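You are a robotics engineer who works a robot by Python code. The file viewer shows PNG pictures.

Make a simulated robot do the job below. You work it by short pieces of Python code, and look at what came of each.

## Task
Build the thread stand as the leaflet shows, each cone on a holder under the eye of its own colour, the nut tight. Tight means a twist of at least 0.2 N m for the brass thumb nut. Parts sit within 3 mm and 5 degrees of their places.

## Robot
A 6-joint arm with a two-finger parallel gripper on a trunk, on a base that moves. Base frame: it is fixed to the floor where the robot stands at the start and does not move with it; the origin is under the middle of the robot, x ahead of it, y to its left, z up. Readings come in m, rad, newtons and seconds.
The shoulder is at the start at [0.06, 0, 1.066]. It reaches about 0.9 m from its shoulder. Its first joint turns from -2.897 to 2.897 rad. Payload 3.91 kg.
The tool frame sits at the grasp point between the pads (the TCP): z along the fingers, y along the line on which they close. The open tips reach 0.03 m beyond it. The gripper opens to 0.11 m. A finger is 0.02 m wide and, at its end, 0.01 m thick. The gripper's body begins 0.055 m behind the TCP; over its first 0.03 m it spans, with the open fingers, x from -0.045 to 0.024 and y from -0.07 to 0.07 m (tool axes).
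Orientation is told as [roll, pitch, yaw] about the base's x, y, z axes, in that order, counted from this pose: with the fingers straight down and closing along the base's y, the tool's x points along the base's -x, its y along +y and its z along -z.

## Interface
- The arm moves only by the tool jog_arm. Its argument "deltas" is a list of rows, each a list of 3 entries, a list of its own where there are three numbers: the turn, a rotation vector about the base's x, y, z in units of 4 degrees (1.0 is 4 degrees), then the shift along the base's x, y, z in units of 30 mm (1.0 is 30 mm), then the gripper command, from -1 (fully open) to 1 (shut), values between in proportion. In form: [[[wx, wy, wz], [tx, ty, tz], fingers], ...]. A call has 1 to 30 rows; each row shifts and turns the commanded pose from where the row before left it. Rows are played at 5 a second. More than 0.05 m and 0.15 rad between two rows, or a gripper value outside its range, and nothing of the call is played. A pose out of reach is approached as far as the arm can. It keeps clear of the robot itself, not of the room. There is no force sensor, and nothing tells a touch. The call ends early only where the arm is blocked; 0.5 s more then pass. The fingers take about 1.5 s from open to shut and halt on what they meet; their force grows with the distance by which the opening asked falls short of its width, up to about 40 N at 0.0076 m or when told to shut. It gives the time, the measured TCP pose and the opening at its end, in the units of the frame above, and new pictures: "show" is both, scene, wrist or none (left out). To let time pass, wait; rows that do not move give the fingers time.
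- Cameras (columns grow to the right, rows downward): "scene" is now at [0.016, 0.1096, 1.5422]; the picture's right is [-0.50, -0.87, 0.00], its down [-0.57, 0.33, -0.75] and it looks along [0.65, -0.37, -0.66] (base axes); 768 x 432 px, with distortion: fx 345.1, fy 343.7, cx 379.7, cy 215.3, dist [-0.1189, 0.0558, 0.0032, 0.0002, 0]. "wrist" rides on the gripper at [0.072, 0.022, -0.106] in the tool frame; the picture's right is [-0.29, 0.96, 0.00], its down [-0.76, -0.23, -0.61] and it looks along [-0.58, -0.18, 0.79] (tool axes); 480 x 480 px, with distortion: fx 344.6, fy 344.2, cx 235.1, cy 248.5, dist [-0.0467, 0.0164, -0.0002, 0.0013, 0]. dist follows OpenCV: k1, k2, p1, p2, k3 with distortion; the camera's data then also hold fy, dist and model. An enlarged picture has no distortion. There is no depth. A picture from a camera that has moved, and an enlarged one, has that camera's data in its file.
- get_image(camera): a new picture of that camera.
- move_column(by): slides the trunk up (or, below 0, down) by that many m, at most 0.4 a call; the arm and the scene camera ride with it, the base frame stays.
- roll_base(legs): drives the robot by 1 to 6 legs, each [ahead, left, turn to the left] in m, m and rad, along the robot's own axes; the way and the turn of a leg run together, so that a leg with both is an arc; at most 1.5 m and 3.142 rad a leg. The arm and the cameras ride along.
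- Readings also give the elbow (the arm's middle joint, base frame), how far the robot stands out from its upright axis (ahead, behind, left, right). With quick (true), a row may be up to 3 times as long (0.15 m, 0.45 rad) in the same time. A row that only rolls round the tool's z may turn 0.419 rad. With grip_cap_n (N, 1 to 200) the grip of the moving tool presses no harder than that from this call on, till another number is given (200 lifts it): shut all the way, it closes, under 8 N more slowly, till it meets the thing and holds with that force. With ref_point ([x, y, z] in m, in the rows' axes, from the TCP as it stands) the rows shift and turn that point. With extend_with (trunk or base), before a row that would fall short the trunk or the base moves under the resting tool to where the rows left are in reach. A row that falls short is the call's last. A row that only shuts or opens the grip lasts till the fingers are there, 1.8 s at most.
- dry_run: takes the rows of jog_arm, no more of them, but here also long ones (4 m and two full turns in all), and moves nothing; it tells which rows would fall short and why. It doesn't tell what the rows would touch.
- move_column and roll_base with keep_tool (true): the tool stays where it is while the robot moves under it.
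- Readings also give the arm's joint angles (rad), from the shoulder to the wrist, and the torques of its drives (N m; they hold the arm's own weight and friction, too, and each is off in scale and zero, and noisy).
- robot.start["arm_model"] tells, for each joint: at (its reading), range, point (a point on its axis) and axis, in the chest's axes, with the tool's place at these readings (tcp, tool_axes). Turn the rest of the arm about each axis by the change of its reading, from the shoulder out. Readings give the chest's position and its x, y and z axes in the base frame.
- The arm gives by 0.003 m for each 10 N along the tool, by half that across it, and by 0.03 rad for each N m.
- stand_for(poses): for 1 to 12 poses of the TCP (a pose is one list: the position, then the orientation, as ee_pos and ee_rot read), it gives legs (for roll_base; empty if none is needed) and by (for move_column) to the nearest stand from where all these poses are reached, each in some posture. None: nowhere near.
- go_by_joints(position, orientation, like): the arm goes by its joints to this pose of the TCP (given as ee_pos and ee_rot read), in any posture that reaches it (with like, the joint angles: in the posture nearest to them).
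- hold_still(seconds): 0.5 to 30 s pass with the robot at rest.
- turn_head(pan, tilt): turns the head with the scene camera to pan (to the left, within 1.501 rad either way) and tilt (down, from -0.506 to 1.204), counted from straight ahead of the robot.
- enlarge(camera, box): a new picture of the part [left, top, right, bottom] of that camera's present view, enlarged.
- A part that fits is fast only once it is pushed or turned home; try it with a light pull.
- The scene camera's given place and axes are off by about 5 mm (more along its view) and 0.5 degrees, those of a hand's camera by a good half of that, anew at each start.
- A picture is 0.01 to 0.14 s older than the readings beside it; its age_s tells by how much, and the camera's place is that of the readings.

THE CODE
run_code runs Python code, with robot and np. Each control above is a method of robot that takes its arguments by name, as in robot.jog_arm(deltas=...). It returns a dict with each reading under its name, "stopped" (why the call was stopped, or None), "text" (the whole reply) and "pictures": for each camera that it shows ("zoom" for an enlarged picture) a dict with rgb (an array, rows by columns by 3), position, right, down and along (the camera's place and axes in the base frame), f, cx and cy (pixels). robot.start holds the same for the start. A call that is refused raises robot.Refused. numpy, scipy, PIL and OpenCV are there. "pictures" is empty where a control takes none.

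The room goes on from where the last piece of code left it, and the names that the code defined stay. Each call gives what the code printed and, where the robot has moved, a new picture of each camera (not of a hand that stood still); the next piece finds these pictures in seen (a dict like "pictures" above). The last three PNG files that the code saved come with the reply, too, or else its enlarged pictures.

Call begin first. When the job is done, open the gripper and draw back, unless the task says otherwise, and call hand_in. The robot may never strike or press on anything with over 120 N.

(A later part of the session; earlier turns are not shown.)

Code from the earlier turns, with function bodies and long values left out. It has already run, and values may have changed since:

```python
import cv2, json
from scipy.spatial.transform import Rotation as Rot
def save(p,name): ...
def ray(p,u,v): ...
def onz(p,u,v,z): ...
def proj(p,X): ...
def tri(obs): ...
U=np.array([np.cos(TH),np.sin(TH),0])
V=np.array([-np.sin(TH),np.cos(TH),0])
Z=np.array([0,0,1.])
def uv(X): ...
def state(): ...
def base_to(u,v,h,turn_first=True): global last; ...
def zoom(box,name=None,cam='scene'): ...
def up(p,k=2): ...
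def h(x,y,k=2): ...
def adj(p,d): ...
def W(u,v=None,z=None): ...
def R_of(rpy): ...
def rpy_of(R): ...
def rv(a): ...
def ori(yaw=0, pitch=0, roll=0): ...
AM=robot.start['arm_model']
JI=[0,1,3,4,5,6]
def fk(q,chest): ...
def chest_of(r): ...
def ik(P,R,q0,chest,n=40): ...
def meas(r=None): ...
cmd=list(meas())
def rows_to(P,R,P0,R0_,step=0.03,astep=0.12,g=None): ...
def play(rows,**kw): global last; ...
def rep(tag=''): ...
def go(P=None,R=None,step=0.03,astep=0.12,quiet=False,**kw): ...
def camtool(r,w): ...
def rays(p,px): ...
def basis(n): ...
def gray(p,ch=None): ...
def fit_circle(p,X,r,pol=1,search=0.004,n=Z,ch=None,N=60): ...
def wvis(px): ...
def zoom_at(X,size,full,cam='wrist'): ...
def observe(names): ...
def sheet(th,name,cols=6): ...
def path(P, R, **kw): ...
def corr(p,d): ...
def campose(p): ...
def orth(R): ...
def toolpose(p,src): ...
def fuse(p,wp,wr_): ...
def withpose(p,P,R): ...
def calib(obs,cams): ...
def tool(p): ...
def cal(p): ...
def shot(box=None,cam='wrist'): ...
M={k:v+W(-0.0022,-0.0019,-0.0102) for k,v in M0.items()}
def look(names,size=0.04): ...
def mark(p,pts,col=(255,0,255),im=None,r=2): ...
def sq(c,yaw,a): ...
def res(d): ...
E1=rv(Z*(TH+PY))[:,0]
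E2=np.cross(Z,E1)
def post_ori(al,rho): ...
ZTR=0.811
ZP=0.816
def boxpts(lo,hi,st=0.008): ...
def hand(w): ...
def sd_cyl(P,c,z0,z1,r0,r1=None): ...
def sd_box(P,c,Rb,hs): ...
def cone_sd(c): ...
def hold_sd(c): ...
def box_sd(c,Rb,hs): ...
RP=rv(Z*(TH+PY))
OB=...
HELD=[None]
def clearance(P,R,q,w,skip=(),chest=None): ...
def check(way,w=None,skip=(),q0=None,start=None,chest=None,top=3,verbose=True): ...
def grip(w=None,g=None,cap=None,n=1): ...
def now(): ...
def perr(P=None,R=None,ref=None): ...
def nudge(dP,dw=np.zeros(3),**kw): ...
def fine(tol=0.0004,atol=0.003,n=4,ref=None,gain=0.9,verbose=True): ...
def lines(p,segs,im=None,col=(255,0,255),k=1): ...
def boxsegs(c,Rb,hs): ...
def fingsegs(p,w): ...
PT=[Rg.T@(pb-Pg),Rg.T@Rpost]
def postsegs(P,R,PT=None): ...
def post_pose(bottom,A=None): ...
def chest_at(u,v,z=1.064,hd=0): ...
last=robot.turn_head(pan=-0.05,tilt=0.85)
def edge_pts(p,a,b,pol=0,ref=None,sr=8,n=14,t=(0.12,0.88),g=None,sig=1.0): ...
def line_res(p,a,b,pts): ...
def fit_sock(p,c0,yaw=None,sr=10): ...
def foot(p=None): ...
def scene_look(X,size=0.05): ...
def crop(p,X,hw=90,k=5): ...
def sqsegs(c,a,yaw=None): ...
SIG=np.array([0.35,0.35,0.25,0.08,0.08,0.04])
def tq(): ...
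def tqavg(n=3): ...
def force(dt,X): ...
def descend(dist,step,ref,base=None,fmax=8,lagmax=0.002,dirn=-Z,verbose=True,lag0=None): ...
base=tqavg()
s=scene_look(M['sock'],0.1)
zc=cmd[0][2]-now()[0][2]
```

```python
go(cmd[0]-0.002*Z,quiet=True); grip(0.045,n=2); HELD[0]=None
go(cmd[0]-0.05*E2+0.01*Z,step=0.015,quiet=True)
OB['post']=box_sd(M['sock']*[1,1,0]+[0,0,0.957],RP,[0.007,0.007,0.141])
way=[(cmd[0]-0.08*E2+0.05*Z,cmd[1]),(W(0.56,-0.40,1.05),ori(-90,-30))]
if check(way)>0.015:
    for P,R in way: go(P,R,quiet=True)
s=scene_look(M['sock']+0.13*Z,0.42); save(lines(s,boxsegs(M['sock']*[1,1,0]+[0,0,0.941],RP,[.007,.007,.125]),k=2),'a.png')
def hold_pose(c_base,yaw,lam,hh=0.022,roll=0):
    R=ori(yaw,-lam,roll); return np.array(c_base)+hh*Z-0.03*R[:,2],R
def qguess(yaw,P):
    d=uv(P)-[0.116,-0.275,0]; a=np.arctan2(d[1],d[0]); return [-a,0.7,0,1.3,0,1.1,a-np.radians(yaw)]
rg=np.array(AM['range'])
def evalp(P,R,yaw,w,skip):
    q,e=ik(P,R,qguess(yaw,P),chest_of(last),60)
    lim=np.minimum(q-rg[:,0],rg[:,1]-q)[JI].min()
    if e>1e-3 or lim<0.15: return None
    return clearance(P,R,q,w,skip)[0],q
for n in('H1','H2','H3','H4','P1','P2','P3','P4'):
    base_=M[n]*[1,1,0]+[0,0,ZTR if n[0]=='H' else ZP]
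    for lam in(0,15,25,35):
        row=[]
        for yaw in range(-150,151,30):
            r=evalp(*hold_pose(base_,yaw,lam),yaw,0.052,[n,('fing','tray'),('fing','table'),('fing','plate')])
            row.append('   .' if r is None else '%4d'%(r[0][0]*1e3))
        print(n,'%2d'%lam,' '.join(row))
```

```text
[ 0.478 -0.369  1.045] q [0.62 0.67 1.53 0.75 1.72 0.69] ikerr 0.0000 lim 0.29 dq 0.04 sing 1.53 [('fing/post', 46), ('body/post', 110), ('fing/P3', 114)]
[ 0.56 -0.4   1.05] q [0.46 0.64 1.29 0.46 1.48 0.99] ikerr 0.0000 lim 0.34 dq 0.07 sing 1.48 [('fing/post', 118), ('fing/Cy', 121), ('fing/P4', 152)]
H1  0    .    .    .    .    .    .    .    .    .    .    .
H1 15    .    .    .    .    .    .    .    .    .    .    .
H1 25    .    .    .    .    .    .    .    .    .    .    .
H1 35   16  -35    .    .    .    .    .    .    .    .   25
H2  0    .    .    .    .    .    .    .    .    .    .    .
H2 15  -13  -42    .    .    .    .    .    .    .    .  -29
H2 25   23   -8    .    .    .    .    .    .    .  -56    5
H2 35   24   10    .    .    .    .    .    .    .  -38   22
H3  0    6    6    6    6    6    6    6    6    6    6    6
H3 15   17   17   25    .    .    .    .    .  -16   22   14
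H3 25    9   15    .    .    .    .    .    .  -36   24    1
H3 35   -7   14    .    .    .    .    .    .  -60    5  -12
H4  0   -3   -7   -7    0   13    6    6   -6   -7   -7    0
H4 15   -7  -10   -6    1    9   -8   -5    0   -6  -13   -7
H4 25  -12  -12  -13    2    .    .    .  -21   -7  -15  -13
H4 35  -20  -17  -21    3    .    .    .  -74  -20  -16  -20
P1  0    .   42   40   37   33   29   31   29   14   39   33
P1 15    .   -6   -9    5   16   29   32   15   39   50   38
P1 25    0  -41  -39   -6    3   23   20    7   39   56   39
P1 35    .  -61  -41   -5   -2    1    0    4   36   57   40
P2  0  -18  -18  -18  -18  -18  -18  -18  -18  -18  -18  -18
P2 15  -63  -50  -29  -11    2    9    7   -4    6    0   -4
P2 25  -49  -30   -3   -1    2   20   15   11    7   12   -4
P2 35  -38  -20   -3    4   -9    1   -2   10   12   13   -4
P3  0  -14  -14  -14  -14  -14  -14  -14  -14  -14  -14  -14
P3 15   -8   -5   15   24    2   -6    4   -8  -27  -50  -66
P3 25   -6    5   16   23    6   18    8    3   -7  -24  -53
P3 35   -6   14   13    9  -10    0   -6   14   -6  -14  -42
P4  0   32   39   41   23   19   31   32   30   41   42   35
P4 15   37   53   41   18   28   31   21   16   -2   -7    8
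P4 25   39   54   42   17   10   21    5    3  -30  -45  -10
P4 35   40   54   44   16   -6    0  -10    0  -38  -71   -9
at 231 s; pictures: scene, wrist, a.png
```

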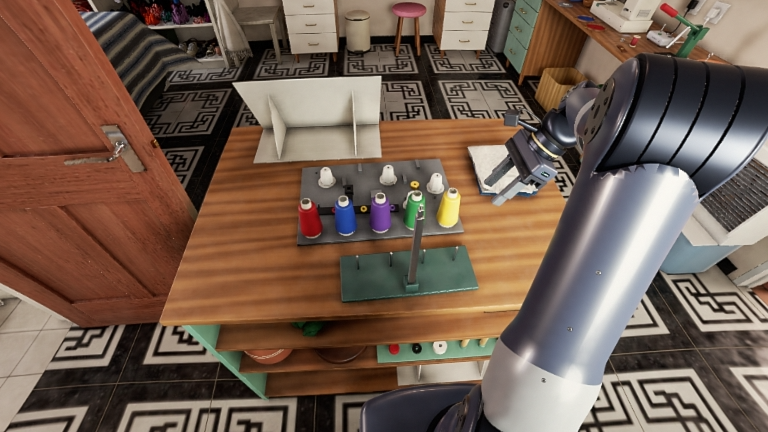

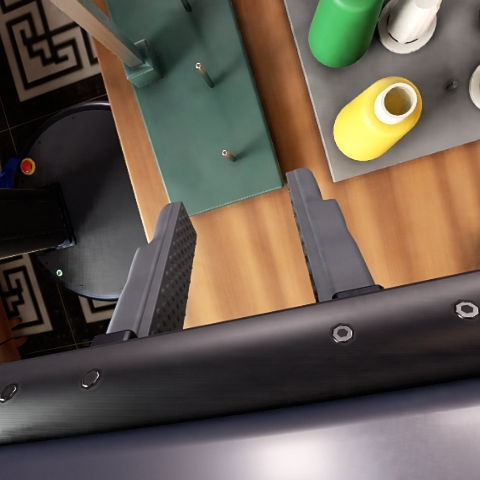

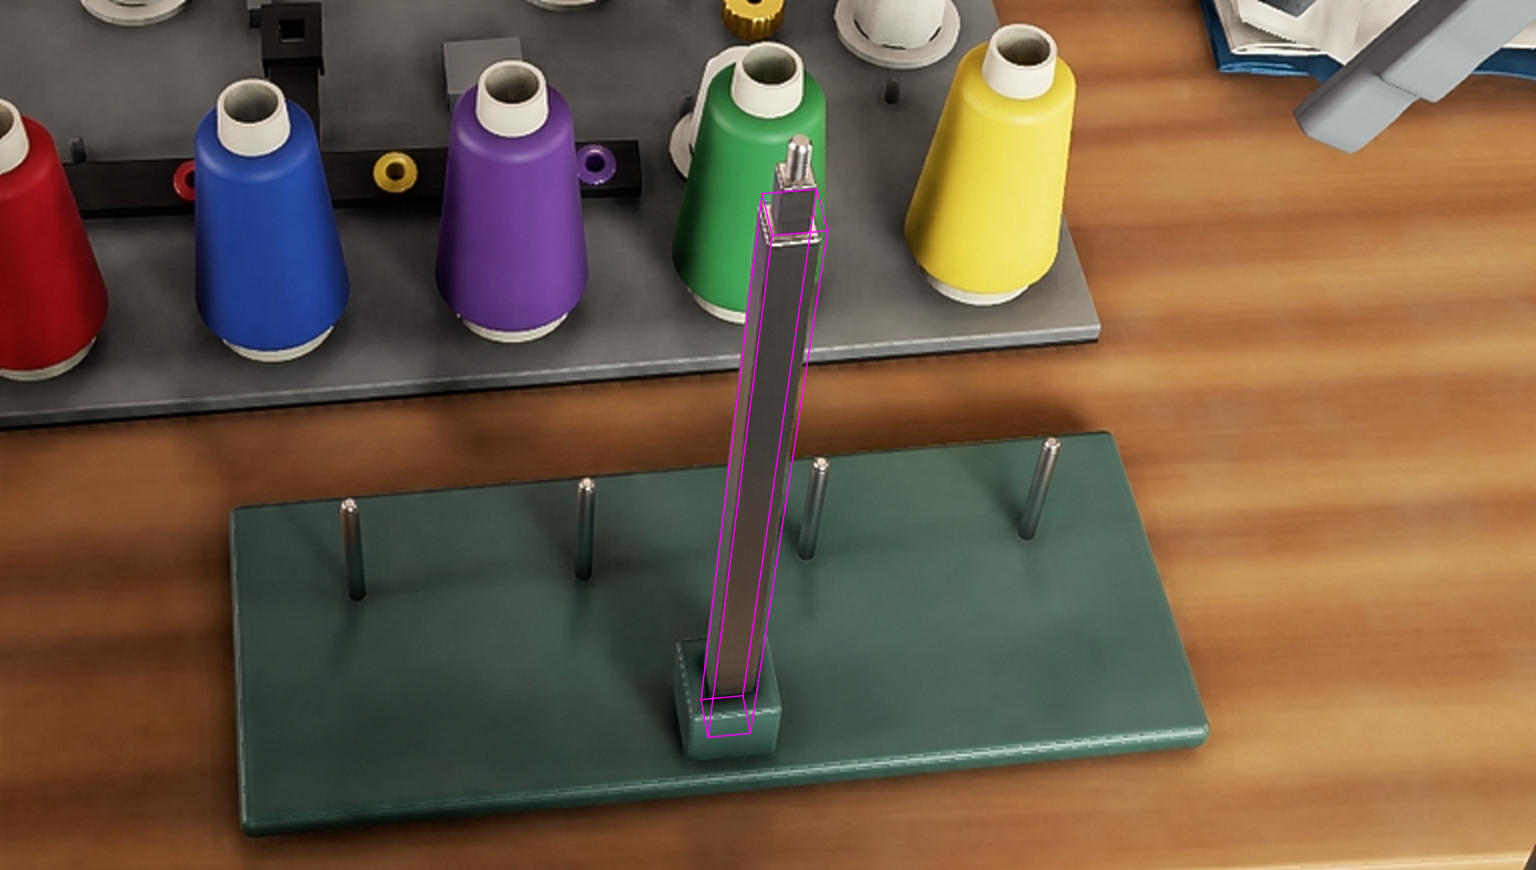

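```python
def scan(n,base_,lams,w,hh=0.022,posef=None,skip=(),top=3,yaws=range(-170,171,10)):
    for lam in lams:
        out=[]
        for yaw in yaws:
            P,R=(posef or hold_pose)(base_,yaw,lam,hh)
            r=evalp(P,R,yaw,w,[n,('fing','tray'),('fing','table'),('fing','plate')]+list(skip))
            if r: out.append((round(r[0][0]*1e3),yaw,r[0][1]+'/'+r[0][2],round(r[1][3],2)))
        print(n,lam,sorted(out,reverse=True)[:top])
for n in('H1','H2','H3','H4'): scan(n,M[n]*[1,1,0]+[0,0,ZTR],(-25,0,25,30),0.05)
for n in('P1','P2','P3','P4'): scan(n,M[n]*[1,1,0]+[0,0,ZP],(-25,0,25,30),0.045)
```

```text
H1 -25 [(6, 0, 'elbow/post', np.float64(0.4)), (5, -10, 'elbow/post', np.float64(0.31)), (4, 10, 'elbow/post', np.float64(0.45))]
H1 0 []
H1 25 [(5, 170, 'elbow/post', np.float64(0.31)), (-20, -140, 'elbow/post', np.float64(0.4)), (-36, -130, 'elbow/post', np.float64(0.31))]
H1 30 [(19, 170, 'elbow/post', np.float64(0.46)), (17, 160, 'elbow/post', np.float64(0.33)), (6, -150, 'elbow/post', np.float64(0.6))]
H2 -25 [(17, 20, 'cam/Cg', np.float64(0.76)), (17, -10, 'cam/Cp', np.float64(0.75)), (16, -20, 'elbow/post', np.float64(0.71))]
H2 0 []
H2 25 [(28, -160, 'elbow/post', np.float64(0.76)), (24, 170, 'elbow/post', np.float64(0.75)), (23, -150, 'elbow/post', np.float64(0.72))]
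H2 30 [(31, -150, 'body/H3', np.float64(0.82)), (31, -160, 'fore/post', np.float64(0.86)), (27, -140, 'elbow/post', np.float64(0.75))]
H3 -25 [(35, 80, 'body/Cy', np.float64(0.36)), (27, 70, 'body/Cy', np.float64(0.52)), (25, -60, 'body/Cy', np.float64(0.76))]
H3 0 [(7, -60, 'elbow/post', np.float64(0.34)), (7, -70, 'elbow/post', np.float64(0.34)), (7, -80, 'elbow/post', np.float64(0.34))]
H3 25 [(35, -100, 'body/Cy', np.float64(0.36)), (27, -110, 'body/Cy', np.float64(0.52)), (25, 120, 'body/Cy', np.float64(0.76))]
H3 30 [(36, -100, 'body/Cy', np.float64(0.34)), (27, -110, 'body/Cy', np.float64(0.54)), (17, 120, 'body/Cg', np.float64(0.8))]
H4 -25 [(6, 130, 'elbow/post', np.float64(0.4)), (3, 120, 'body/Cy', np.float64(0.52)), (-2, -110, 'elbow/post', np.float64(0.59))]
H4 0 [(14, -30, 'fing/bar', np.float64(0.88)), (10, -40, 'body/Cg', np.float64(0.88)), (8, 40, 'body/Cg', np.float64(0.88))]
H4 25 [(6, -50, 'elbow/post', np.float64(0.4)), (3, -60, 'fing/Cg', np.float64(0.52)), (-2, 70, 'elbow/post', np.float64(0.59))]
H4 30 [(3, -60, 'body/Cy', np.float64(0.42)), (-1, -50, 'elbow/post', np.float64(0.25)), (-7, -70, 'body/Cy', np.float64(0.57))]
P1 -25 [(51, -50, 'fing/P2', np.float64(1.67)), (51, -60, 'body/Cb', np.float64(1.61)), (48, -70, 'body/Cb', np.float64(1.55))]
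P1 0 [(43, -70, 'fore/post', np.float64(1.61)), (43, -80, 'fore/post', np.float64(1.61)), (43, -110, 'fore/post', np.float64(1.61))]
P1 25 [(56, 120, 'fing/P2', np.float64(1.61)), (51, 130, 'fing/P2', np.float64(1.67)), (50, 110, 'body/Cb', np.float64(1.55))]
P1 30 [(57, 120, 'fing/P2', np.float64(1.6)), (54, 110, 'body/Cb', np.float64(1.53)), (51, 130, 'fing/P2', np.float64(1.67))]
P2 -25 [(24, -100, 'fing/sock', np.float64(1.51)), (19, -90, 'fing/sock', np.float64(1.56)), (17, -110, 'cam/Cb', np.float64(1.45))]
P2 0 [(-18, 170, 'fore/post', np.float64(1.68)), (-18, 160, 'fore/post', np.float64(1.68)), (-18, 150, 'fore/post', np.float64(1.68))]
P2 25 [(22, 20, 'body/Cp', np.float64(1.3)), (21, 10, 'body/Cg', np.float64(1.3)), (20, 0, 'fore/post', np.float64(1.31))]
P2 30 [(20, 70, 'body/P1', np.float64(1.4)), (19, 80, 'body/P1', np.float64(1.46)), (17, 120, 'fing/sock', np.float64(1.74))]
P3 -25 [(28, 110, 'fing/sock', np.float64(1.57)), (24, 120, 'body/Cg', np.float64(1.51)), (23, 100, 'fing/sock', np.float64(1.62))]
P3 0 [(-14, 160, 'fore/post', np.float64(1.71)), (-14, 150, 'fore/post', np.float64(1.71)), (-14, 140, 'fore/post', np.float64(1.71))]
P3 25 [(26, -70, 'body/P4', np.float64(1.57)), (23, -60, 'body/Cg', np.float64(1.51)), (23, -80, 'fing/sock', np.float64(1.62))]
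P3 30 [(22, -60, 'body/P4', np.float64(1.47)), (19, -70, 'body/Cy', np.float64(1.53)), (19, -80, 'body/P4', np.float64(1.6))]
P4 -25 [(55, 60, 'fing/P3', np.float64(1.78)), (49, 70, 'body/Cy', np.float64(1.72)), (49, 50, 'fing/P3', np.float64(1.83))]
P4 0 [(49, 130, 'fing/P3', np.float64(1.68)), (45, -130, 'body/Cy', np.float64(1.68)), (43, 140, 'fing/P3', np.float64(1.68))]
P4 25 [(57, -110, 'body/Cy', np.float64(1.72)), (55, -120, 'fing/P3', np.float64(1.78)), (49, -130, 'fing/P3', np.float64(1.83))]
P4 30 [(61, -110, 'fing/P3', np.float64(1.71)), (55, -120, 'fing/P3', np.float64(1.78)), (51, -100, 'body/Cy', np.float64(1.64))]
at 231 s; pictures: none, as the robot has not moved
```

```python
def pinsheet(ds,name,k=2):
    ims=[]
    for d in ds:
        for n,z in d.items():
            if n[0]!='P' : continue
            c=crop(z,M[n],60,4); im=c['rgb'].copy(); th=np.linspace(0,2*np.pi,25)
            for r,dz in((0.00145,0),(0.0029,-0.0022)):
                X=M[n]+dz*Z+r*np.c_[np.cos(th),np.sin(th),0*th]; lines(c,list(zip(X[:-1:2],X[1::2])),im)
            cv2.putText(im,n+' %.0f px/mm'%(c['f']*1e-3/((M[n]-c['position'])@c['along'])),(5,25),0,0.8,(255,255,0),2)
            o=proj(c,M[n])[0]
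            for e,col in((U,(255,0,0)),(V,(0,255,0))):
                dd=proj(c,M[n]+0.003*e)[0]-o; cv2.arrowedLine(im,(400,400),tuple(np.round(400+dd*0.6).astype(int)),col,2)
            ims.append(im)
    sheet(ims,name,min(4,len(ims)))
PV=[look(['P3','P4'])]
P3h=hold_pose(M['P3']*[1,1,0]+[0,0,0.92]-0.035*E2,-70,25)
way=[P3h]
if check(way)>0.015:
    go(*P3h); PV.append(look(['P2','P3','P4']))
pinsheet(PV,'a.png')
```

```text
[ 0.538 -0.303  0.969] q [0.23 0.67 1.5  0.38 1.25 0.81] ikerr 0.0000 lim 0.56 dq 0.03 sing 1.25 [('cam/post', 56), ('fing/post', 70), ('fing/P4', 74)]
 tcp [ 0.5368 -0.3037  0.9699] err mm [-1.2 -0.5  0.7] rot err mrad [-2.  7.  0.] w 0.0451 q [0.227, 0.667, 0.0, 1.501, 0.379, 1.253, 0.819] tq [-1.11, -16.53, -0.26, -5.54, 0.39, 0.27, -0.09] chest z 1.0642
at 233 s; pictures: scene, wrist, a.png
```

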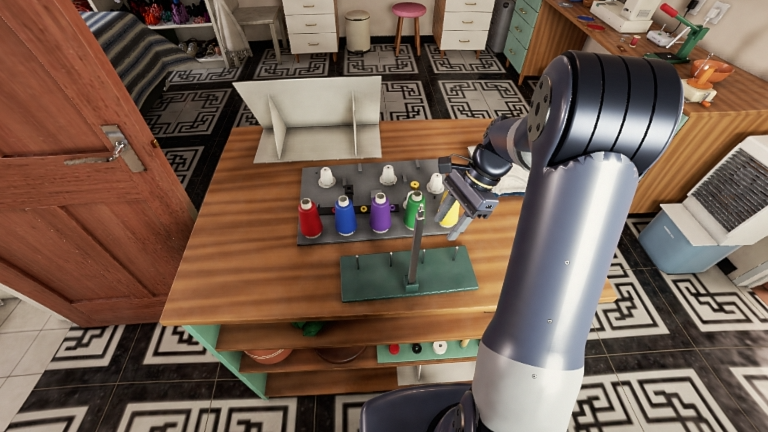

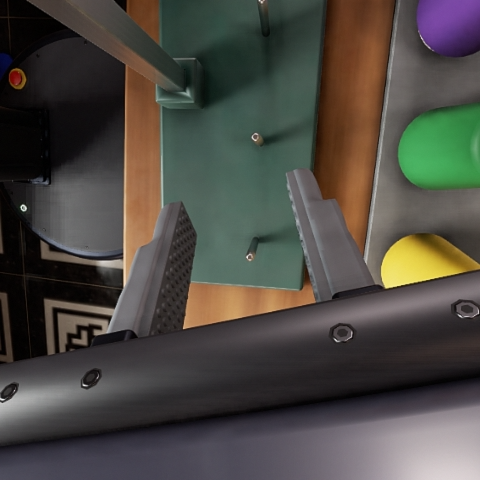

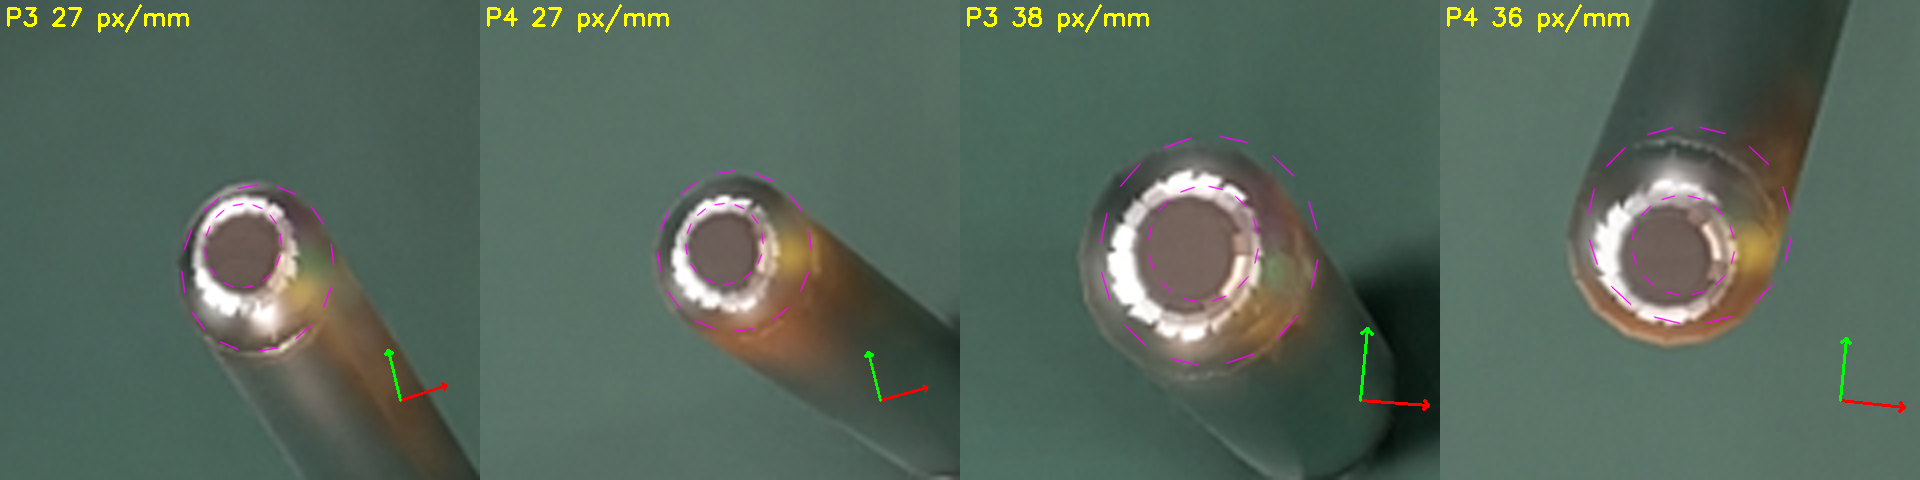

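```python
for n in('P1','P2','P3','P4','sock'): M[n]=M[n]+W(-0.0002,-0.0003,0)
def circ(c,r,n=Z,N=24):
    a,b=basis(np.array(n,float)); th=np.linspace(0,2*np.pi,N+1); X=c+r*(np.cos(th)[:,None]*a+np.sin(th)[:,None]*b)
    return list(zip(X[:-1],X[1:]))
def meas_top(n,r,size=0.06,search=0.003):
    z=zoom_at(M[n],size,shot()); f=fit_circle(z,M[n],r,search=search)
    print(n,'at',uv(f['C']).round(4),'d',(uv(f['C']-M[n])*1e3).round(2),'r',round(f['r']*1e3,2),'inl',round(f['inl'],2))
    return z,f
ZH=0.8609
M['H3'][2]=ZH
Pp,Rp=hold_pose(M['H3']*[1,1,0]+[0,0,ZTR],-115,25)
way=[(W(0.56,-0.36,1.0),cmd[1]),(W(0.76,-0.36,1.0),Rp),(Pp+0.055*Z,Rp),(Pp,Rp)]
if check(way,w=0.052,skip=['H3'],top=4)>0.005:
    grip(0.052)
    for P,R in way[:3]: go(P,R,quiet=True)
    z,f=meas_top('H3',0.00337)
    im=lines(z,circ(f['C'],f['r'])+circ(f['C'],0.0115)+circ(f['C']-0.046*Z,0.0245)+circ(f['C']-0.05*Z,0.0245),k=2); save(im,'a.png')
```

```text
[ 0.56 -0.36  1.  ] q [0.33 0.7  1.33 0.34 1.41 0.78] ikerr 0.0000 lim 0.60 dq 0.05 sing 1.29 [('cam/post', 69), ('fing/Cy', 74), ('fing/P4', 77), ('fing/Cg', 85)]
[ 0.76 -0.36  1.  ] q [0.25 1.05 0.69 0.44 1.35 1.66] ikerr 0.0000 lim 0.60 dq 0.08 sing 1.35 [('fing/Cy', 43), ('fing/Cg', 85), ('fing/P4', 103), ('body/Cy', 111)]
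[ 0.789 -0.344  0.915] q [0.22 1.23 0.59 0.45 1.26 1.65] ikerr 0.0000 lim 0.55 dq 0.03 sing 1.26 [('body/Cy', 40), ('fing/Cy', 55), ('fing/H4', 62), ('fing/tray', 73)]
[ 0.789 -0.344  0.86 ] q [0.22 1.31 0.59 0.46 1.18 1.61] ikerr 0.0000 lim 0.56 dq 0.03 sing 1.18 [('fing/tray', 18), ('body/Cy', 22), ('fing/table', 25), ('fing/nut', 37)]
H3 at [ 0.7938 -0.3318  0.8609] d [-0.98  0.3   0.  ] r 3.39 inl 0.78
at 238 s; pictures: scene, wrist, a.png
```

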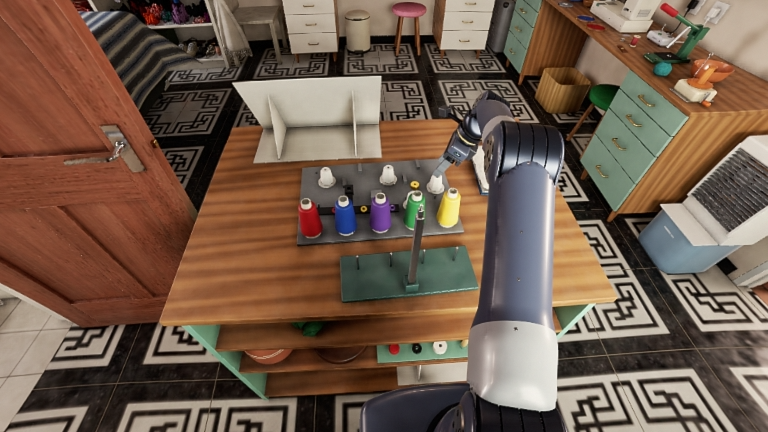

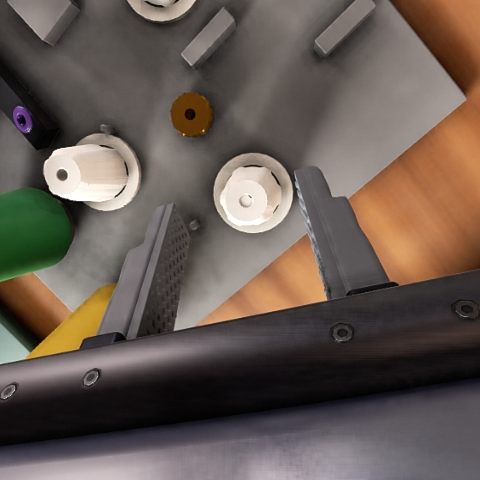

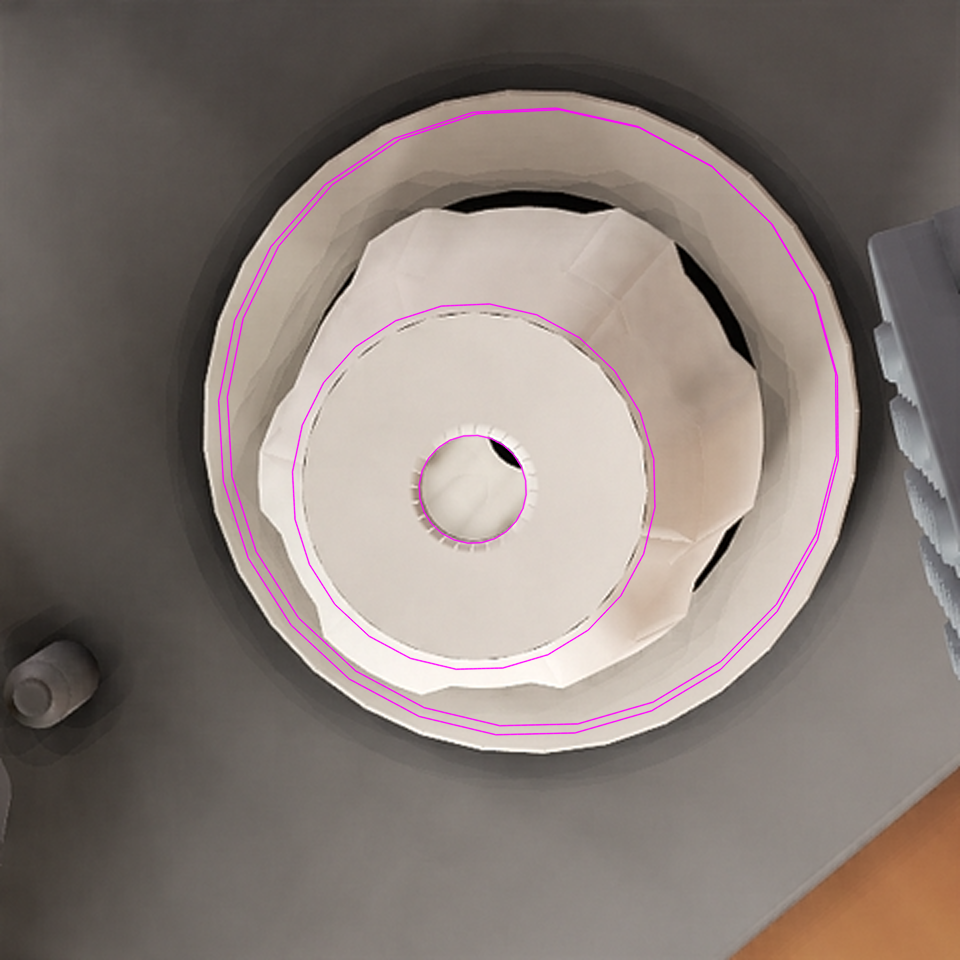

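```python
def fit_holder(z,top,axis=Z,search=0.003):
    ft=fit_circle(z,top,0.0109,pol=0,n=axis,search=search) if False else None
    fh=fit_circle(z,top,0.00337,n=axis,search=search)
    ff=fit_circle(z,top-0.046*axis,0.026,pol=-1,n=axis,search=search,N=90)
    return fh,ff
fh,ff=fit_holder(z,f['C']); print(uv(ff['C']-fh['C']).round(5),ff['r'],ff['inl'])
M['H3']=np.r_[ff['C'][:2],ZH]
def to_pose(P,R,pre=0.008,dirn=Z):
    go(P+pre*dirn,R,step=0.012,quiet=True); e,w=perr(); nudge(e*0.9); go(P,R,step=0.004,quiet=True); e,w=perr(); print('at pose, left',(uv(e)*1e3).round(2),(uv(w)*1e3).round(1))
def inhand_holder(name='a.png'):
    full=shot(); P,R=full['tool']; top=P+R@HT[0]; ax=R@HT[1]
    z=zoom_at(top-0.02*ax,0.075,full); fh,ff=fit_holder(z,top,ax)
    a=(fh['C']-ff['C']); a/=np.linalg.norm(a)
    print('hole d',(R.T@(fh['C']-top)*1e3).round(2),'r',round(fh['r']*1e3,2),round(fh['inl'],2),'| flange d',(R.T@(ff['C']-top+0.046*ax)*1e3).round(2),'r',round(ff['r']*1e3,2),round(ff['inl'],2),'| axis',uv(a).round(3))
    save(lines(z,circ(fh['C'],fh['r'],ax)+circ(fh['C'],0.0109,ax)+circ(ff['C'],ff['r'],ax,48),k=2),name)
    return R.T@(fh['C']-P),R.T@(ff['C']-P)
Pp,Rp=hold_pose(M['H3']*[1,1,0]+[0,0,ZTR],-115,25)
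to_pose(Pp,Rp); P,R=now(); HT=[R.T@(M['H3']-P),R.T@Z]
print(grip(g=1,cap=8),grip(g=1,cap=20,n=2))
inhand_holder('a.png')
go(cmd[0]+0.012*Z,step=0.004,quiet=True); go(cmd[0]+0.05*Z,step=0.015)
hh,hf=inhand_holder('b.png')
```

```text
[ 6.0e-05 -1.1e-04 -4.6e-02] 0.025768788169089674 1.0
at pose, left [-0.89 -0.04 -1.39] [ 1.8 -0.4  0.6]
0.0326 0.0321
hole d [1.06 0.39 0.49] r 3.48 0.58 | flange d [1.13 1.06 0.52] r 25.77 0.66 | axis [-0.013 -0.     1.   ]
 tcp [ 0.7881 -0.3432  0.9235] err mm [-0.4  0.2  1.3] rot err mrad [ 3.  4. -1.] w 0.0321 q [0.218, 1.213, 0.0, 0.602, 0.452, 1.264, 1.656] tq [-1.41, -24.31, -0.06, -8.13, 0.54, -0.08, -0.12] chest z 1.0642
hole d [1.32 0.8  0.62] r 3.34 0.98 | flange d [1.13 1.05 0.53] r 25.76 0.57 | axis [-0.001  0.001  1.   ]
at 245 s; pictures: scene, wrist, a.png, b.png
```

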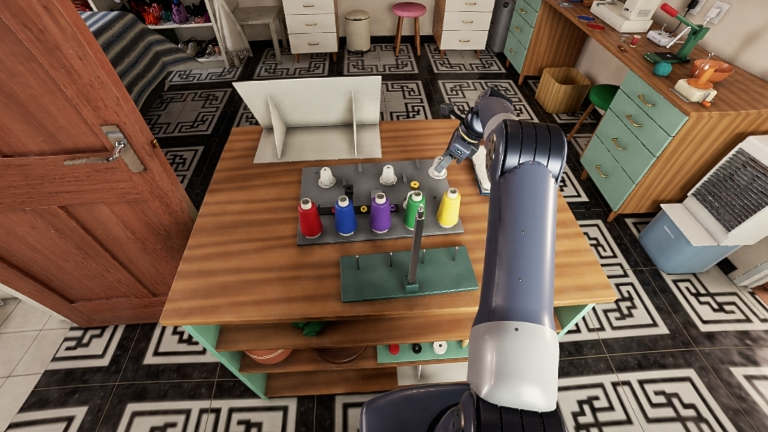

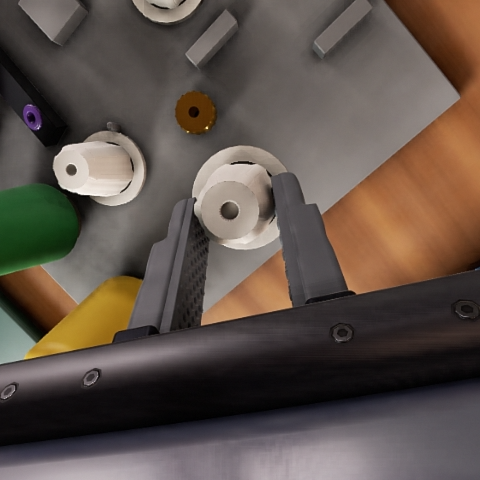

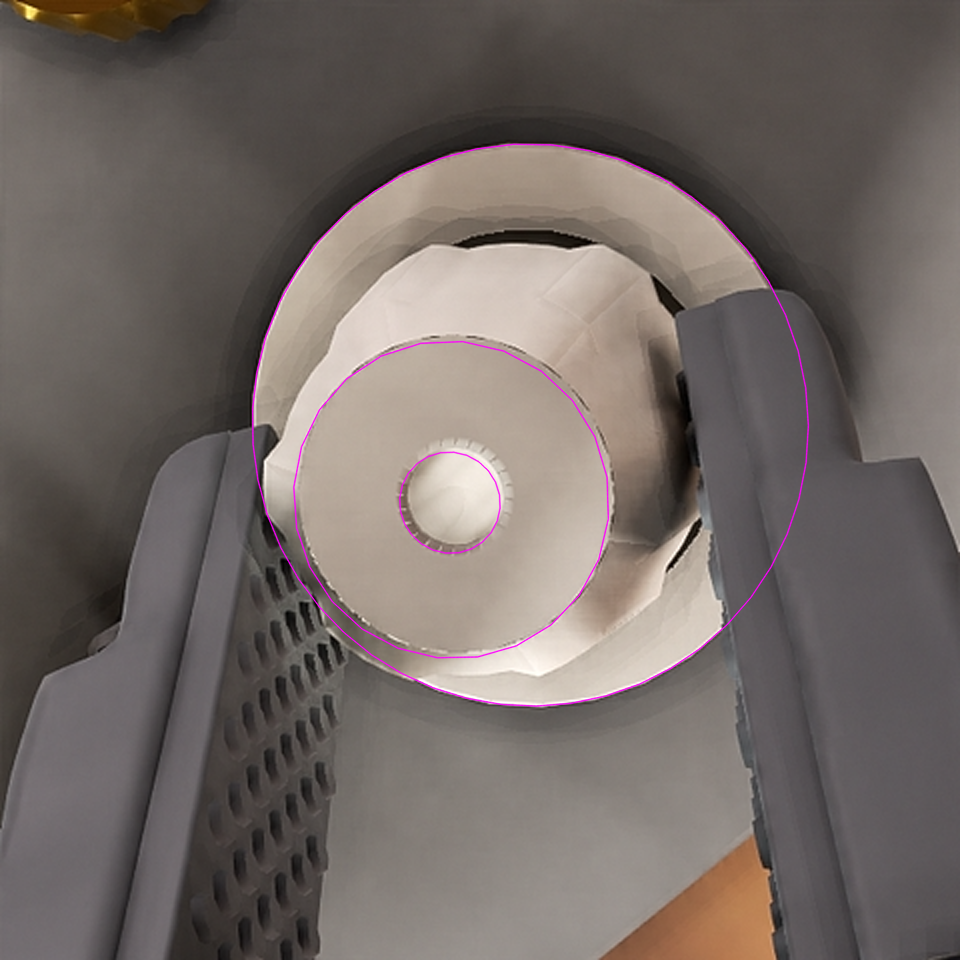

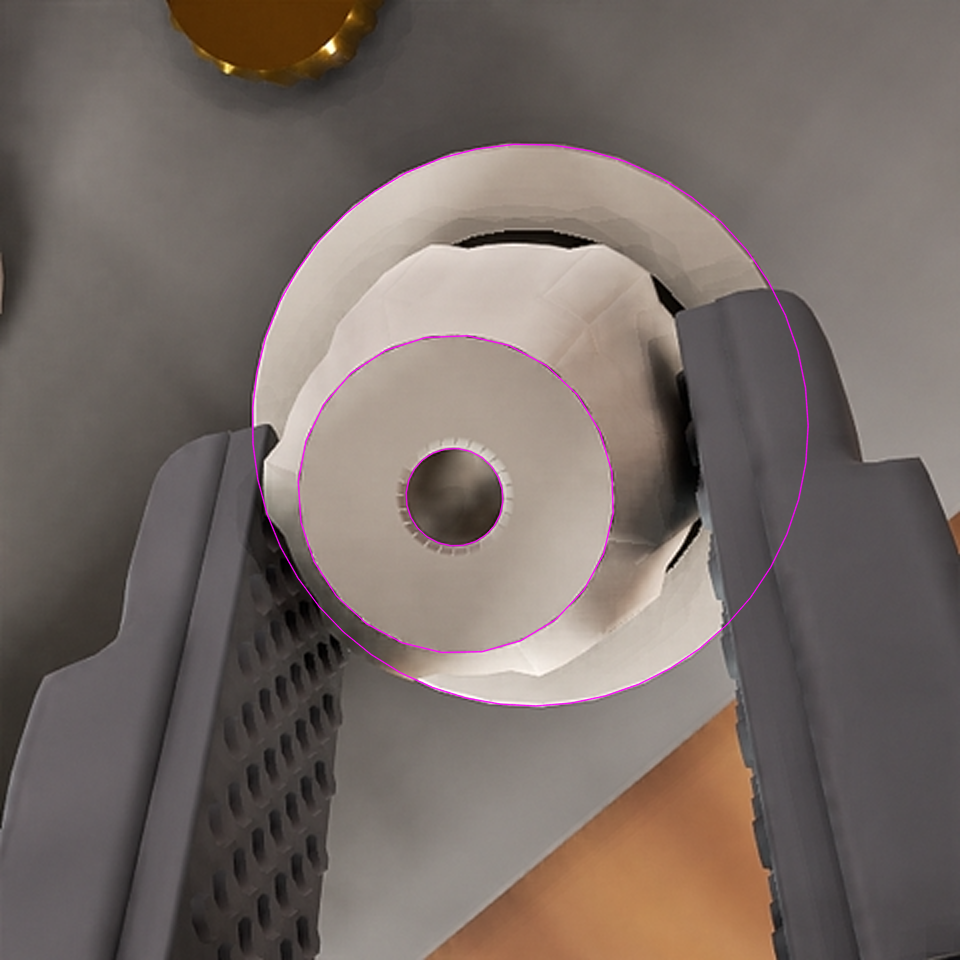

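```python
def cylpts(c,ax,spec):
    a,b=basis(ax); th=np.linspace(0,2*np.pi,24,endpoint=False)
    return np.vstack([c+h_*ax+r*(np.cos(th)[:,None]*a+np.sin(th)[:,None]*b) for h_,r in spec])
def set_held(bot,ax,spec):
    global HB,HA
    HB,HA=bot,ax/np.linalg.norm(ax); HELD[0]=cylpts(HB,HA,spec)
HSPEC=[(0,.026),(0.004,.026),(0.02,.018),(0.05,.013)]
def place_pose(bot,yaw,lam):
    R=ori(yaw,-lam); a=R@HA; R=rv(np.cross(a,Z))@R
    return np.array(bot)-R@HB,R
ax=(hh-hf)/np.linalg.norm(hh-hf); set_held(hf-0.004*ax,ax,HSPEC); OB.pop('H3')
Pq,Rq=place_pose(M['P3']+0.005*Z,-70,25); Ps,_=place_pose(M['P3']*[1,1,0]+[0,0,ZP],-70,25)
way=[(cmd[0]*[1,1,0]+[0,0,1.01],cmd[1]),(W(0.55,-0.33,1.01),Rq),(Pq+0.02*Z,Rq),(Pq,Rq),(Ps,Rq)]
if check(way,skip=[('held','P3'),('held','plate'),('held','table')],top=4)>0.012:
    for P,R in way[:3]: go(P,R,quiet=True,step=0.025,astep=0.08)
    hh2,hf2=inhand_holder('b.png'); print((hf2-hf)*1e3)
    go(Pq,Rq,step=0.006,quiet=True); fine(ref=HB,atol=0.008)
    s=scene_look(M['P3']); c=crop(s,M['P3'],130,3); P,R=s['tool']
    save(lines(c,circ(P+R@HB,0.0258)+circ(M['P3']*[1,1,0]+[0,0,ZP],0.003)),'a.png')
```

```text
[ 0.789 -0.343  1.01 ] q [0.22 1.13 0.5  0.43 1.43 1.74] ikerr 0.0000 lim 0.47 dq 0.04 sing 1.29 [('body/Cy', 56), ('held/nut', 66), ('held/H4', 71), ('fing/Cy', 71)]
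[ 0.55 -0.33  1.01] q [0.28 0.64 1.39 0.35 1.39 0.82] ikerr 0.0000 lim 0.56 dq 0.09 sing 1.39 [('held/Cy', 34), ('held/Cg', 47), ('fing/Cy', 53), ('fing/Cg', 77)]
[ 0.536 -0.27   0.946] q [0.16 0.69 1.54 0.41 1.17 0.84] ikerr 0.0000 lim 0.66 dq 0.05 sing 1.17 [('held/post', 36), ('fing/post', 40), ('cam/post', 47), ('fing/P3', 47)]
[ 0.536 -0.27   0.926] q [0.16 0.73 1.55 0.42 1.12 0.82] ikerr 0.0000 lim 0.89 dq 0.04 sing 1.12 [('fing/P3', 29), ('held/post', 36), ('held/sock', 39), ('fing/post', 40)]
[ 0.536 -0.27   0.867] q [0.16 0.86 1.56 0.45 1.   0.76] ikerr 0.0000 lim 0.93 dq 0.04 sing 1.00 [('fing/P3', 13), ('fing/plate', 19), ('held/sock', 25), ('body/Cy', 26)]
hole d [1.3  0.81 0.6 ] r 3.33 1.0 | flange d [1.12 1.05 0.52] r 25.76 0.62 | axis [ 0.002 -0.002  1.   ]
[-0.00927918 -0.0011401  -0.00430742]
fine 2 left mm [ 0.06 -0.03 -0.14] mrad [-0.2  0.5  0.9]
at 253 s; pictures: scene, wrist, b.png, a.png
```

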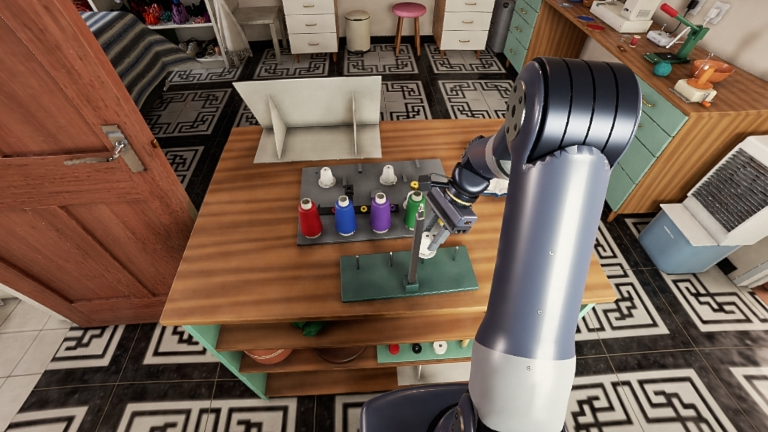

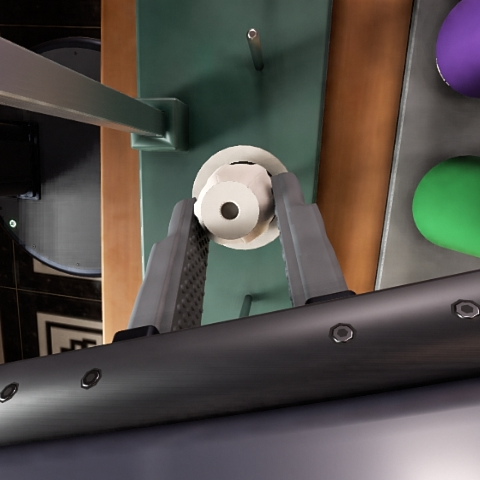

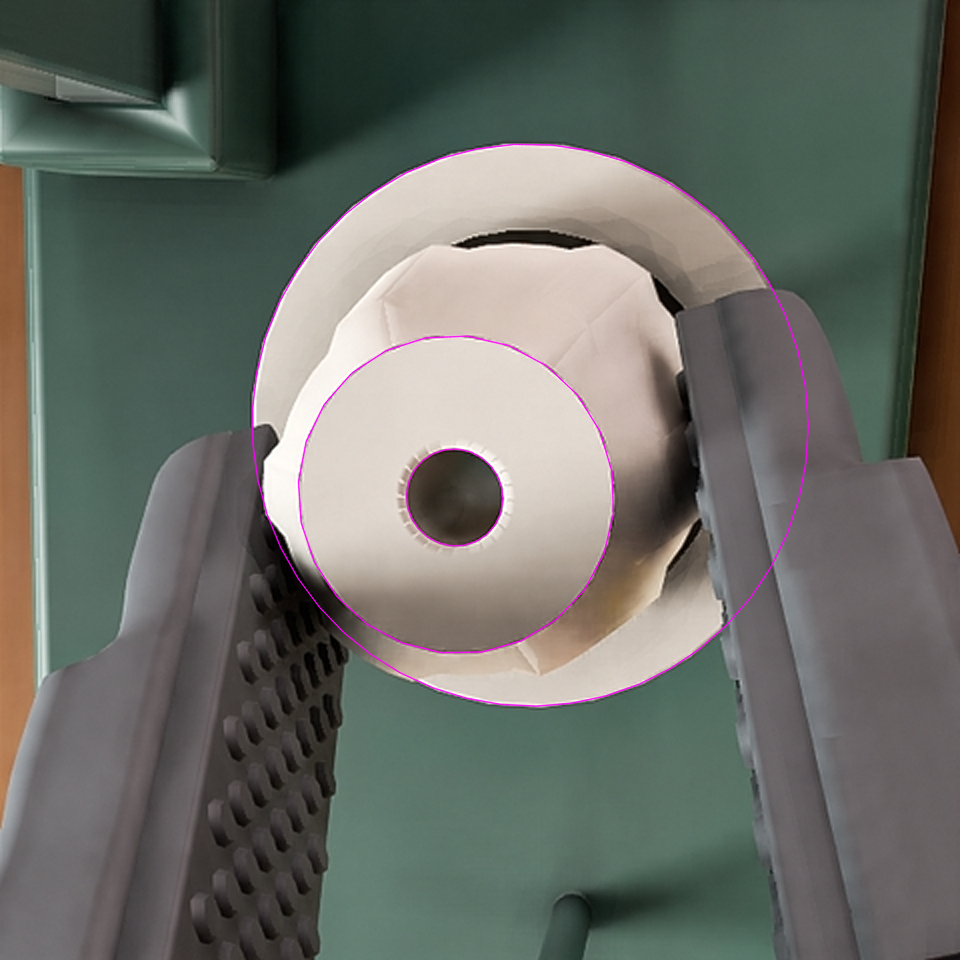

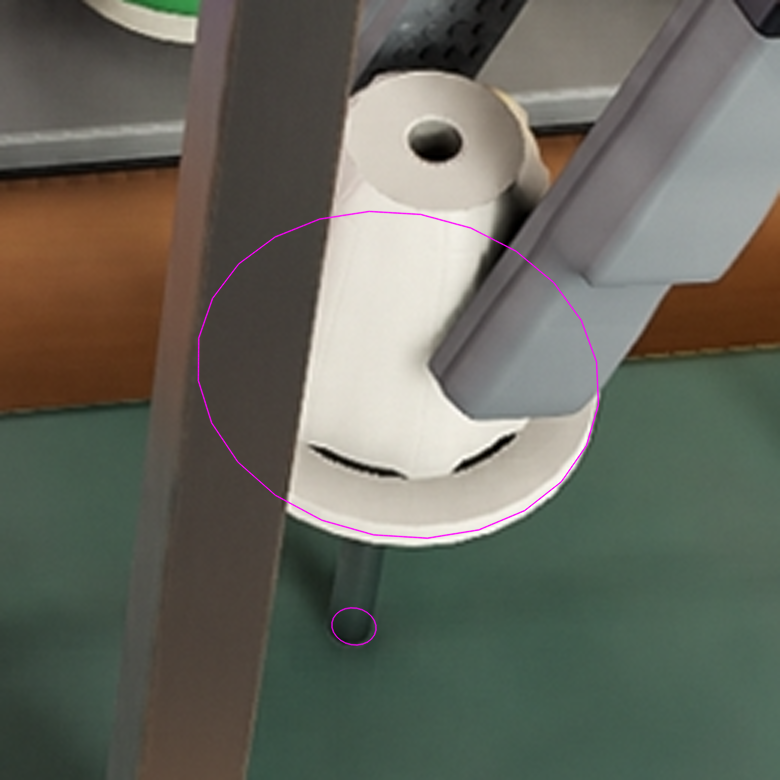

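```python
go(cmd[0]-0.001*Z,quiet=True); base=tqavg()
ok,log=descend(0.012,0.0015,HB,base,fmax=5,lagmax=0.002)
if ok: ok,log=descend(0.040,0.005,HB,base,fmax=6,lagmax=0.003)
if ok: ok,log=descend(0.010,0.0015,HB,base,fmax=8,lagmax=0.003)
hh2,hf2=inhand_holder('b.png')
```

```text
1.5 ref [ 0.5315 -0.2558  0.8712] off [-0.1  0.8 -1.4] rot [ 1.  0. -0.] F [-0.1 -0.5  0.7] w 0.0321
3.0 ref [ 0.5313 -0.2562  0.8704] off [-0.3  0.4 -0.6] rot [ 1.  1. -1.] F [ 0.2  0.1 -0.3] w 0.0321
4.5 ref [ 0.5318 -0.256   0.8683] off [ 0.2  0.6 -1.3] rot [ 1.  1. -1.] F [-0.2 -0.8  1.2] w 0.0321
6.0 ref [ 0.531  -0.2556  0.8673] off [-0.6  1.  -0.7] rot [ 1.  2. -1.] F [ 0.  -0.6  0.9] w 0.0321
7.5 ref [ 0.5312 -0.2567  0.8653] off [-0.4 -0.1 -1.2] rot [ 1. -0. -1.] F [ 0.2 -0.8  1.3] w 0.0321
9.0 ref [ 0.5308 -0.2555  0.8647] off [-0.9  1.2 -0.4] rot [ 2.  2. -0.] F [-0.  -0.6  0.8] w 0.0321
10.5 ref [ 0.5319 -0.2562  0.8628] off [ 0.3  0.5 -0.7] rot [3. 2. 0.] F [-0.4  0.4 -0.3] w 0.0321
12.0 ref [ 0.5318 -0.256   0.8612] off [ 0.1  0.6 -0.9] rot [ 1.  1. -0.] F [ 0.1 -0.6  1.2] w 0.0321
5.0 ref [ 0.531  -0.2565  0.8562] off [-0.6  0.1 -0.9] rot [ 2.  2. -0.] F [0.2 1.1 0. ] w 0.0321
10.0 ref [ 0.5314 -0.2573  0.8522] off [-0.2 -0.7  0.1] rot [ 2.  3. -1.] F [-0.1  1.8  0.8] w 0.0321
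15.0 ref [ 0.5317 -0.2573  0.8465] off [ 0.1 -0.7 -0.5] rot [ 0. -1. -1.] F [ 0.4 -0.6  1.5] w 0.0321
20.0 ref [ 0.5311 -0.2565  0.8415] off [-0.6  0.1 -0.6] rot [2. 1. 1.] F [ 0.3 -0.6  1.1] w 0.0321
25.0 ref [ 0.5311 -0.257   0.8362] off [-0.5 -0.4 -0.8] rot [ 2.  1. -2.] F [ 1.4  1.2 -0.1] w 0.0321
30.0 ref [ 0.5316 -0.2566  0.8315] off [-0.1  0.  -0.6] rot [ 1. -1. -0.] F [ 1.3  0.5 -0.8] w 0.0321
35.0 ref [ 0.5304 -0.2567  0.8267] off [-1.2 -0.1 -0.4] rot [ 2.  2. -1.] F [1.3 2.  0.7] w 0.0321
40.0 ref [ 0.5308 -0.2575  0.8208] off [-0.8 -0.8 -1.3] rot [ 3.  1. -2.] F [1.9 2.  1.1] w 0.0321
1.5 ref [ 0.5318 -0.2575  0.82  ] off [ 0.1 -0.9 -0.6] rot [ 4.  2. -1.] F [0.1 2.4 1.1] w 0.0321
3.0 ref [ 0.5312 -0.2567  0.8187] off [-0.4 -0.1 -0.4] rot [ 4. -0. -2.] F [ 0.6  3.4 -0.2] w 0.0321
4.5 ref [ 0.5313 -0.2573  0.8177] off [-0.4 -0.7  0.1] rot [ 3.  0. -1.] F [0.7 2.9 0.2] w 0.0321
6.0 ref [ 0.531  -0.257   0.8164] off [-0.7 -0.4  0.3] rot [ 4. -0. -2.] F [0.8 3.2 0.7] w 0.0321
7.5 ref [ 0.5311 -0.2571  0.8162] off [-0.5 -0.5  1.6] rot [ 4. -0. -2.] F [1.  2.7 5. ] w 0.0321
9.0 ref [ 0.531  -0.2572  0.816 ] off [-0.6 -0.5  2.9] rot [ 4.  0. -2.] F [0.3 1.1 9.7] w 0.0321
contact
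hole d [1.54 0.54 0.71] r 3.58 0.68 | flange d [1.   1.08 0.46] r 25.77 0.63 | axis [-0.008  0.002  1.   ]
at 265 s; pictures: scene, wrist, b.png
```

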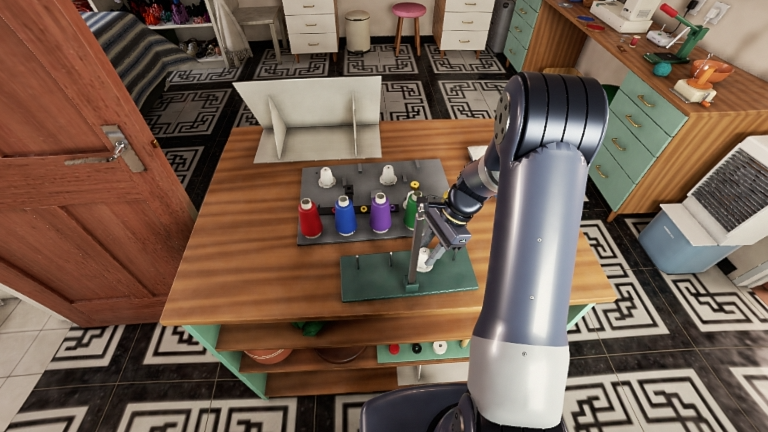

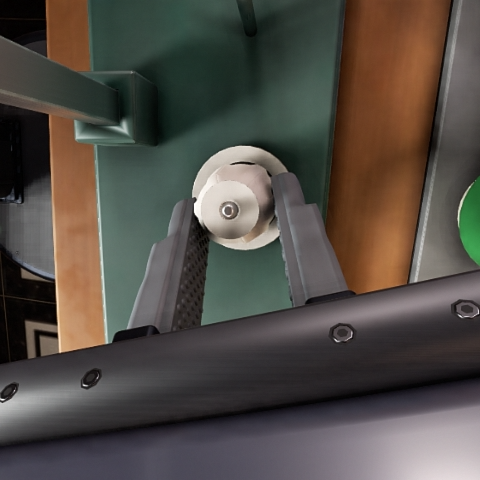

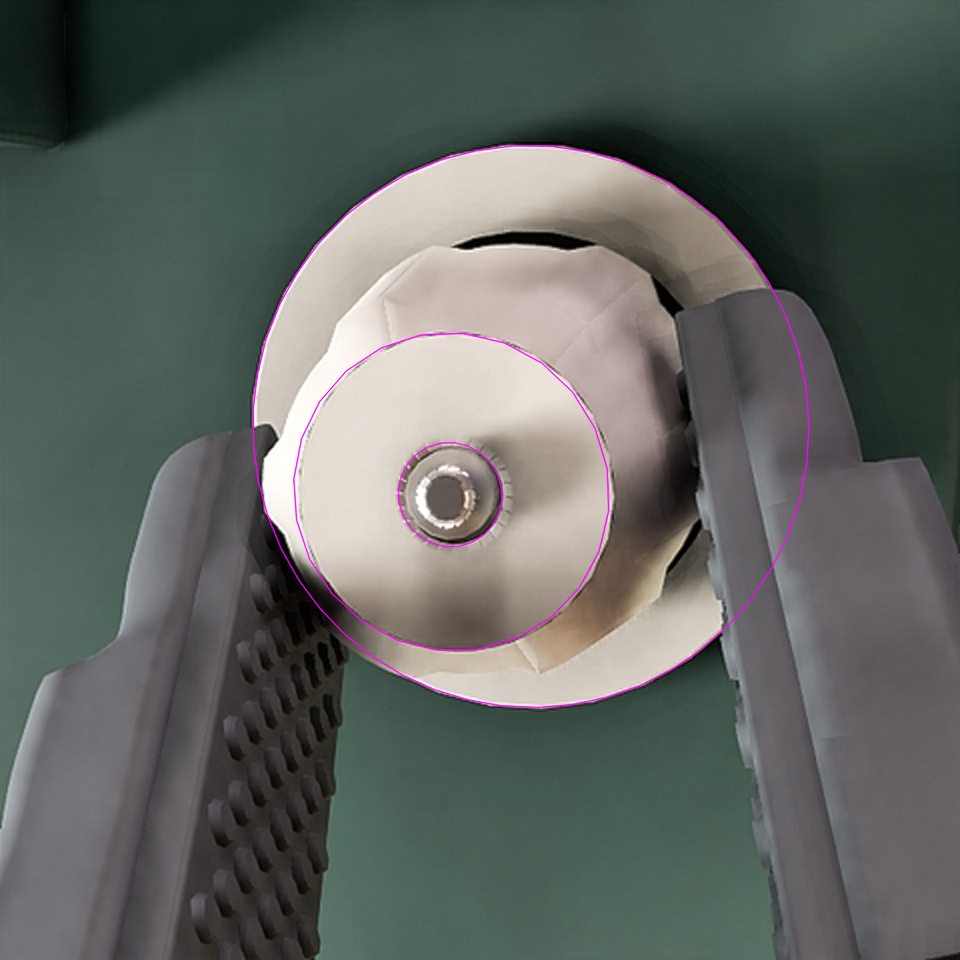

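```python
ok,log=descend(0.0045,0.0015,HB,base,fmax=18,lagmax=0.007)
print('pull')
def unload(extra=0.0):
    e=perr(ref=HB)[0]; go(cmd[0]-(e[2]+extra)*Z,quiet=True)
unload()
ok,log=descend(0.004,0.001,HB,base,fmax=6,lagmax=0.003,dirn=Z)
```

```text
1.5 ref [ 0.5309 -0.2566  0.8161] off [-0.7  0.   4.5] rot [ 5.  1. -1.] F [ 0.1  0.5 13. ] w 0.0321
3.0 ref [ 0.5315 -0.257   0.8157] off [-0.1 -0.4  5.7] rot [ 7.  0. -2.] F [-0.1  1.2 15. ] w 0.0321
4.5 ref [ 0.5317 -0.2563  0.8158] off [0.1 0.3 7.2] rot [10.  1. -1.] F [-0.3  1.7 20.8] w 0.0321
contact
pull
1.0 ref [ 0.5317 -0.2577  0.8158] off [ 0.1 -1.  -0.9] rot [ 0. -0. -1.] F [ 0.7  1.  -0.9] w 0.0321
2.0 ref [ 0.5322 -0.2574  0.8173] off [ 0.5 -0.8 -0.4] rot [ 1.  1. -0.] F [-0.1  1.9 -1.6] w 0.0321
3.0 ref [ 0.5316 -0.2573  0.8186] off [-0.  -0.7 -0.1] rot [-0. -0. -2.] F [ 1.   0.2 -0.6] w 0.0321
4.0 ref [ 0.5314 -0.2571  0.8188] off [-0.2 -0.5 -1. ] rot [ 2.  0. -1.] F [ 1.   1.9 -0.8] w 0.0321
at 268 s; pictures: scene, wrist
```

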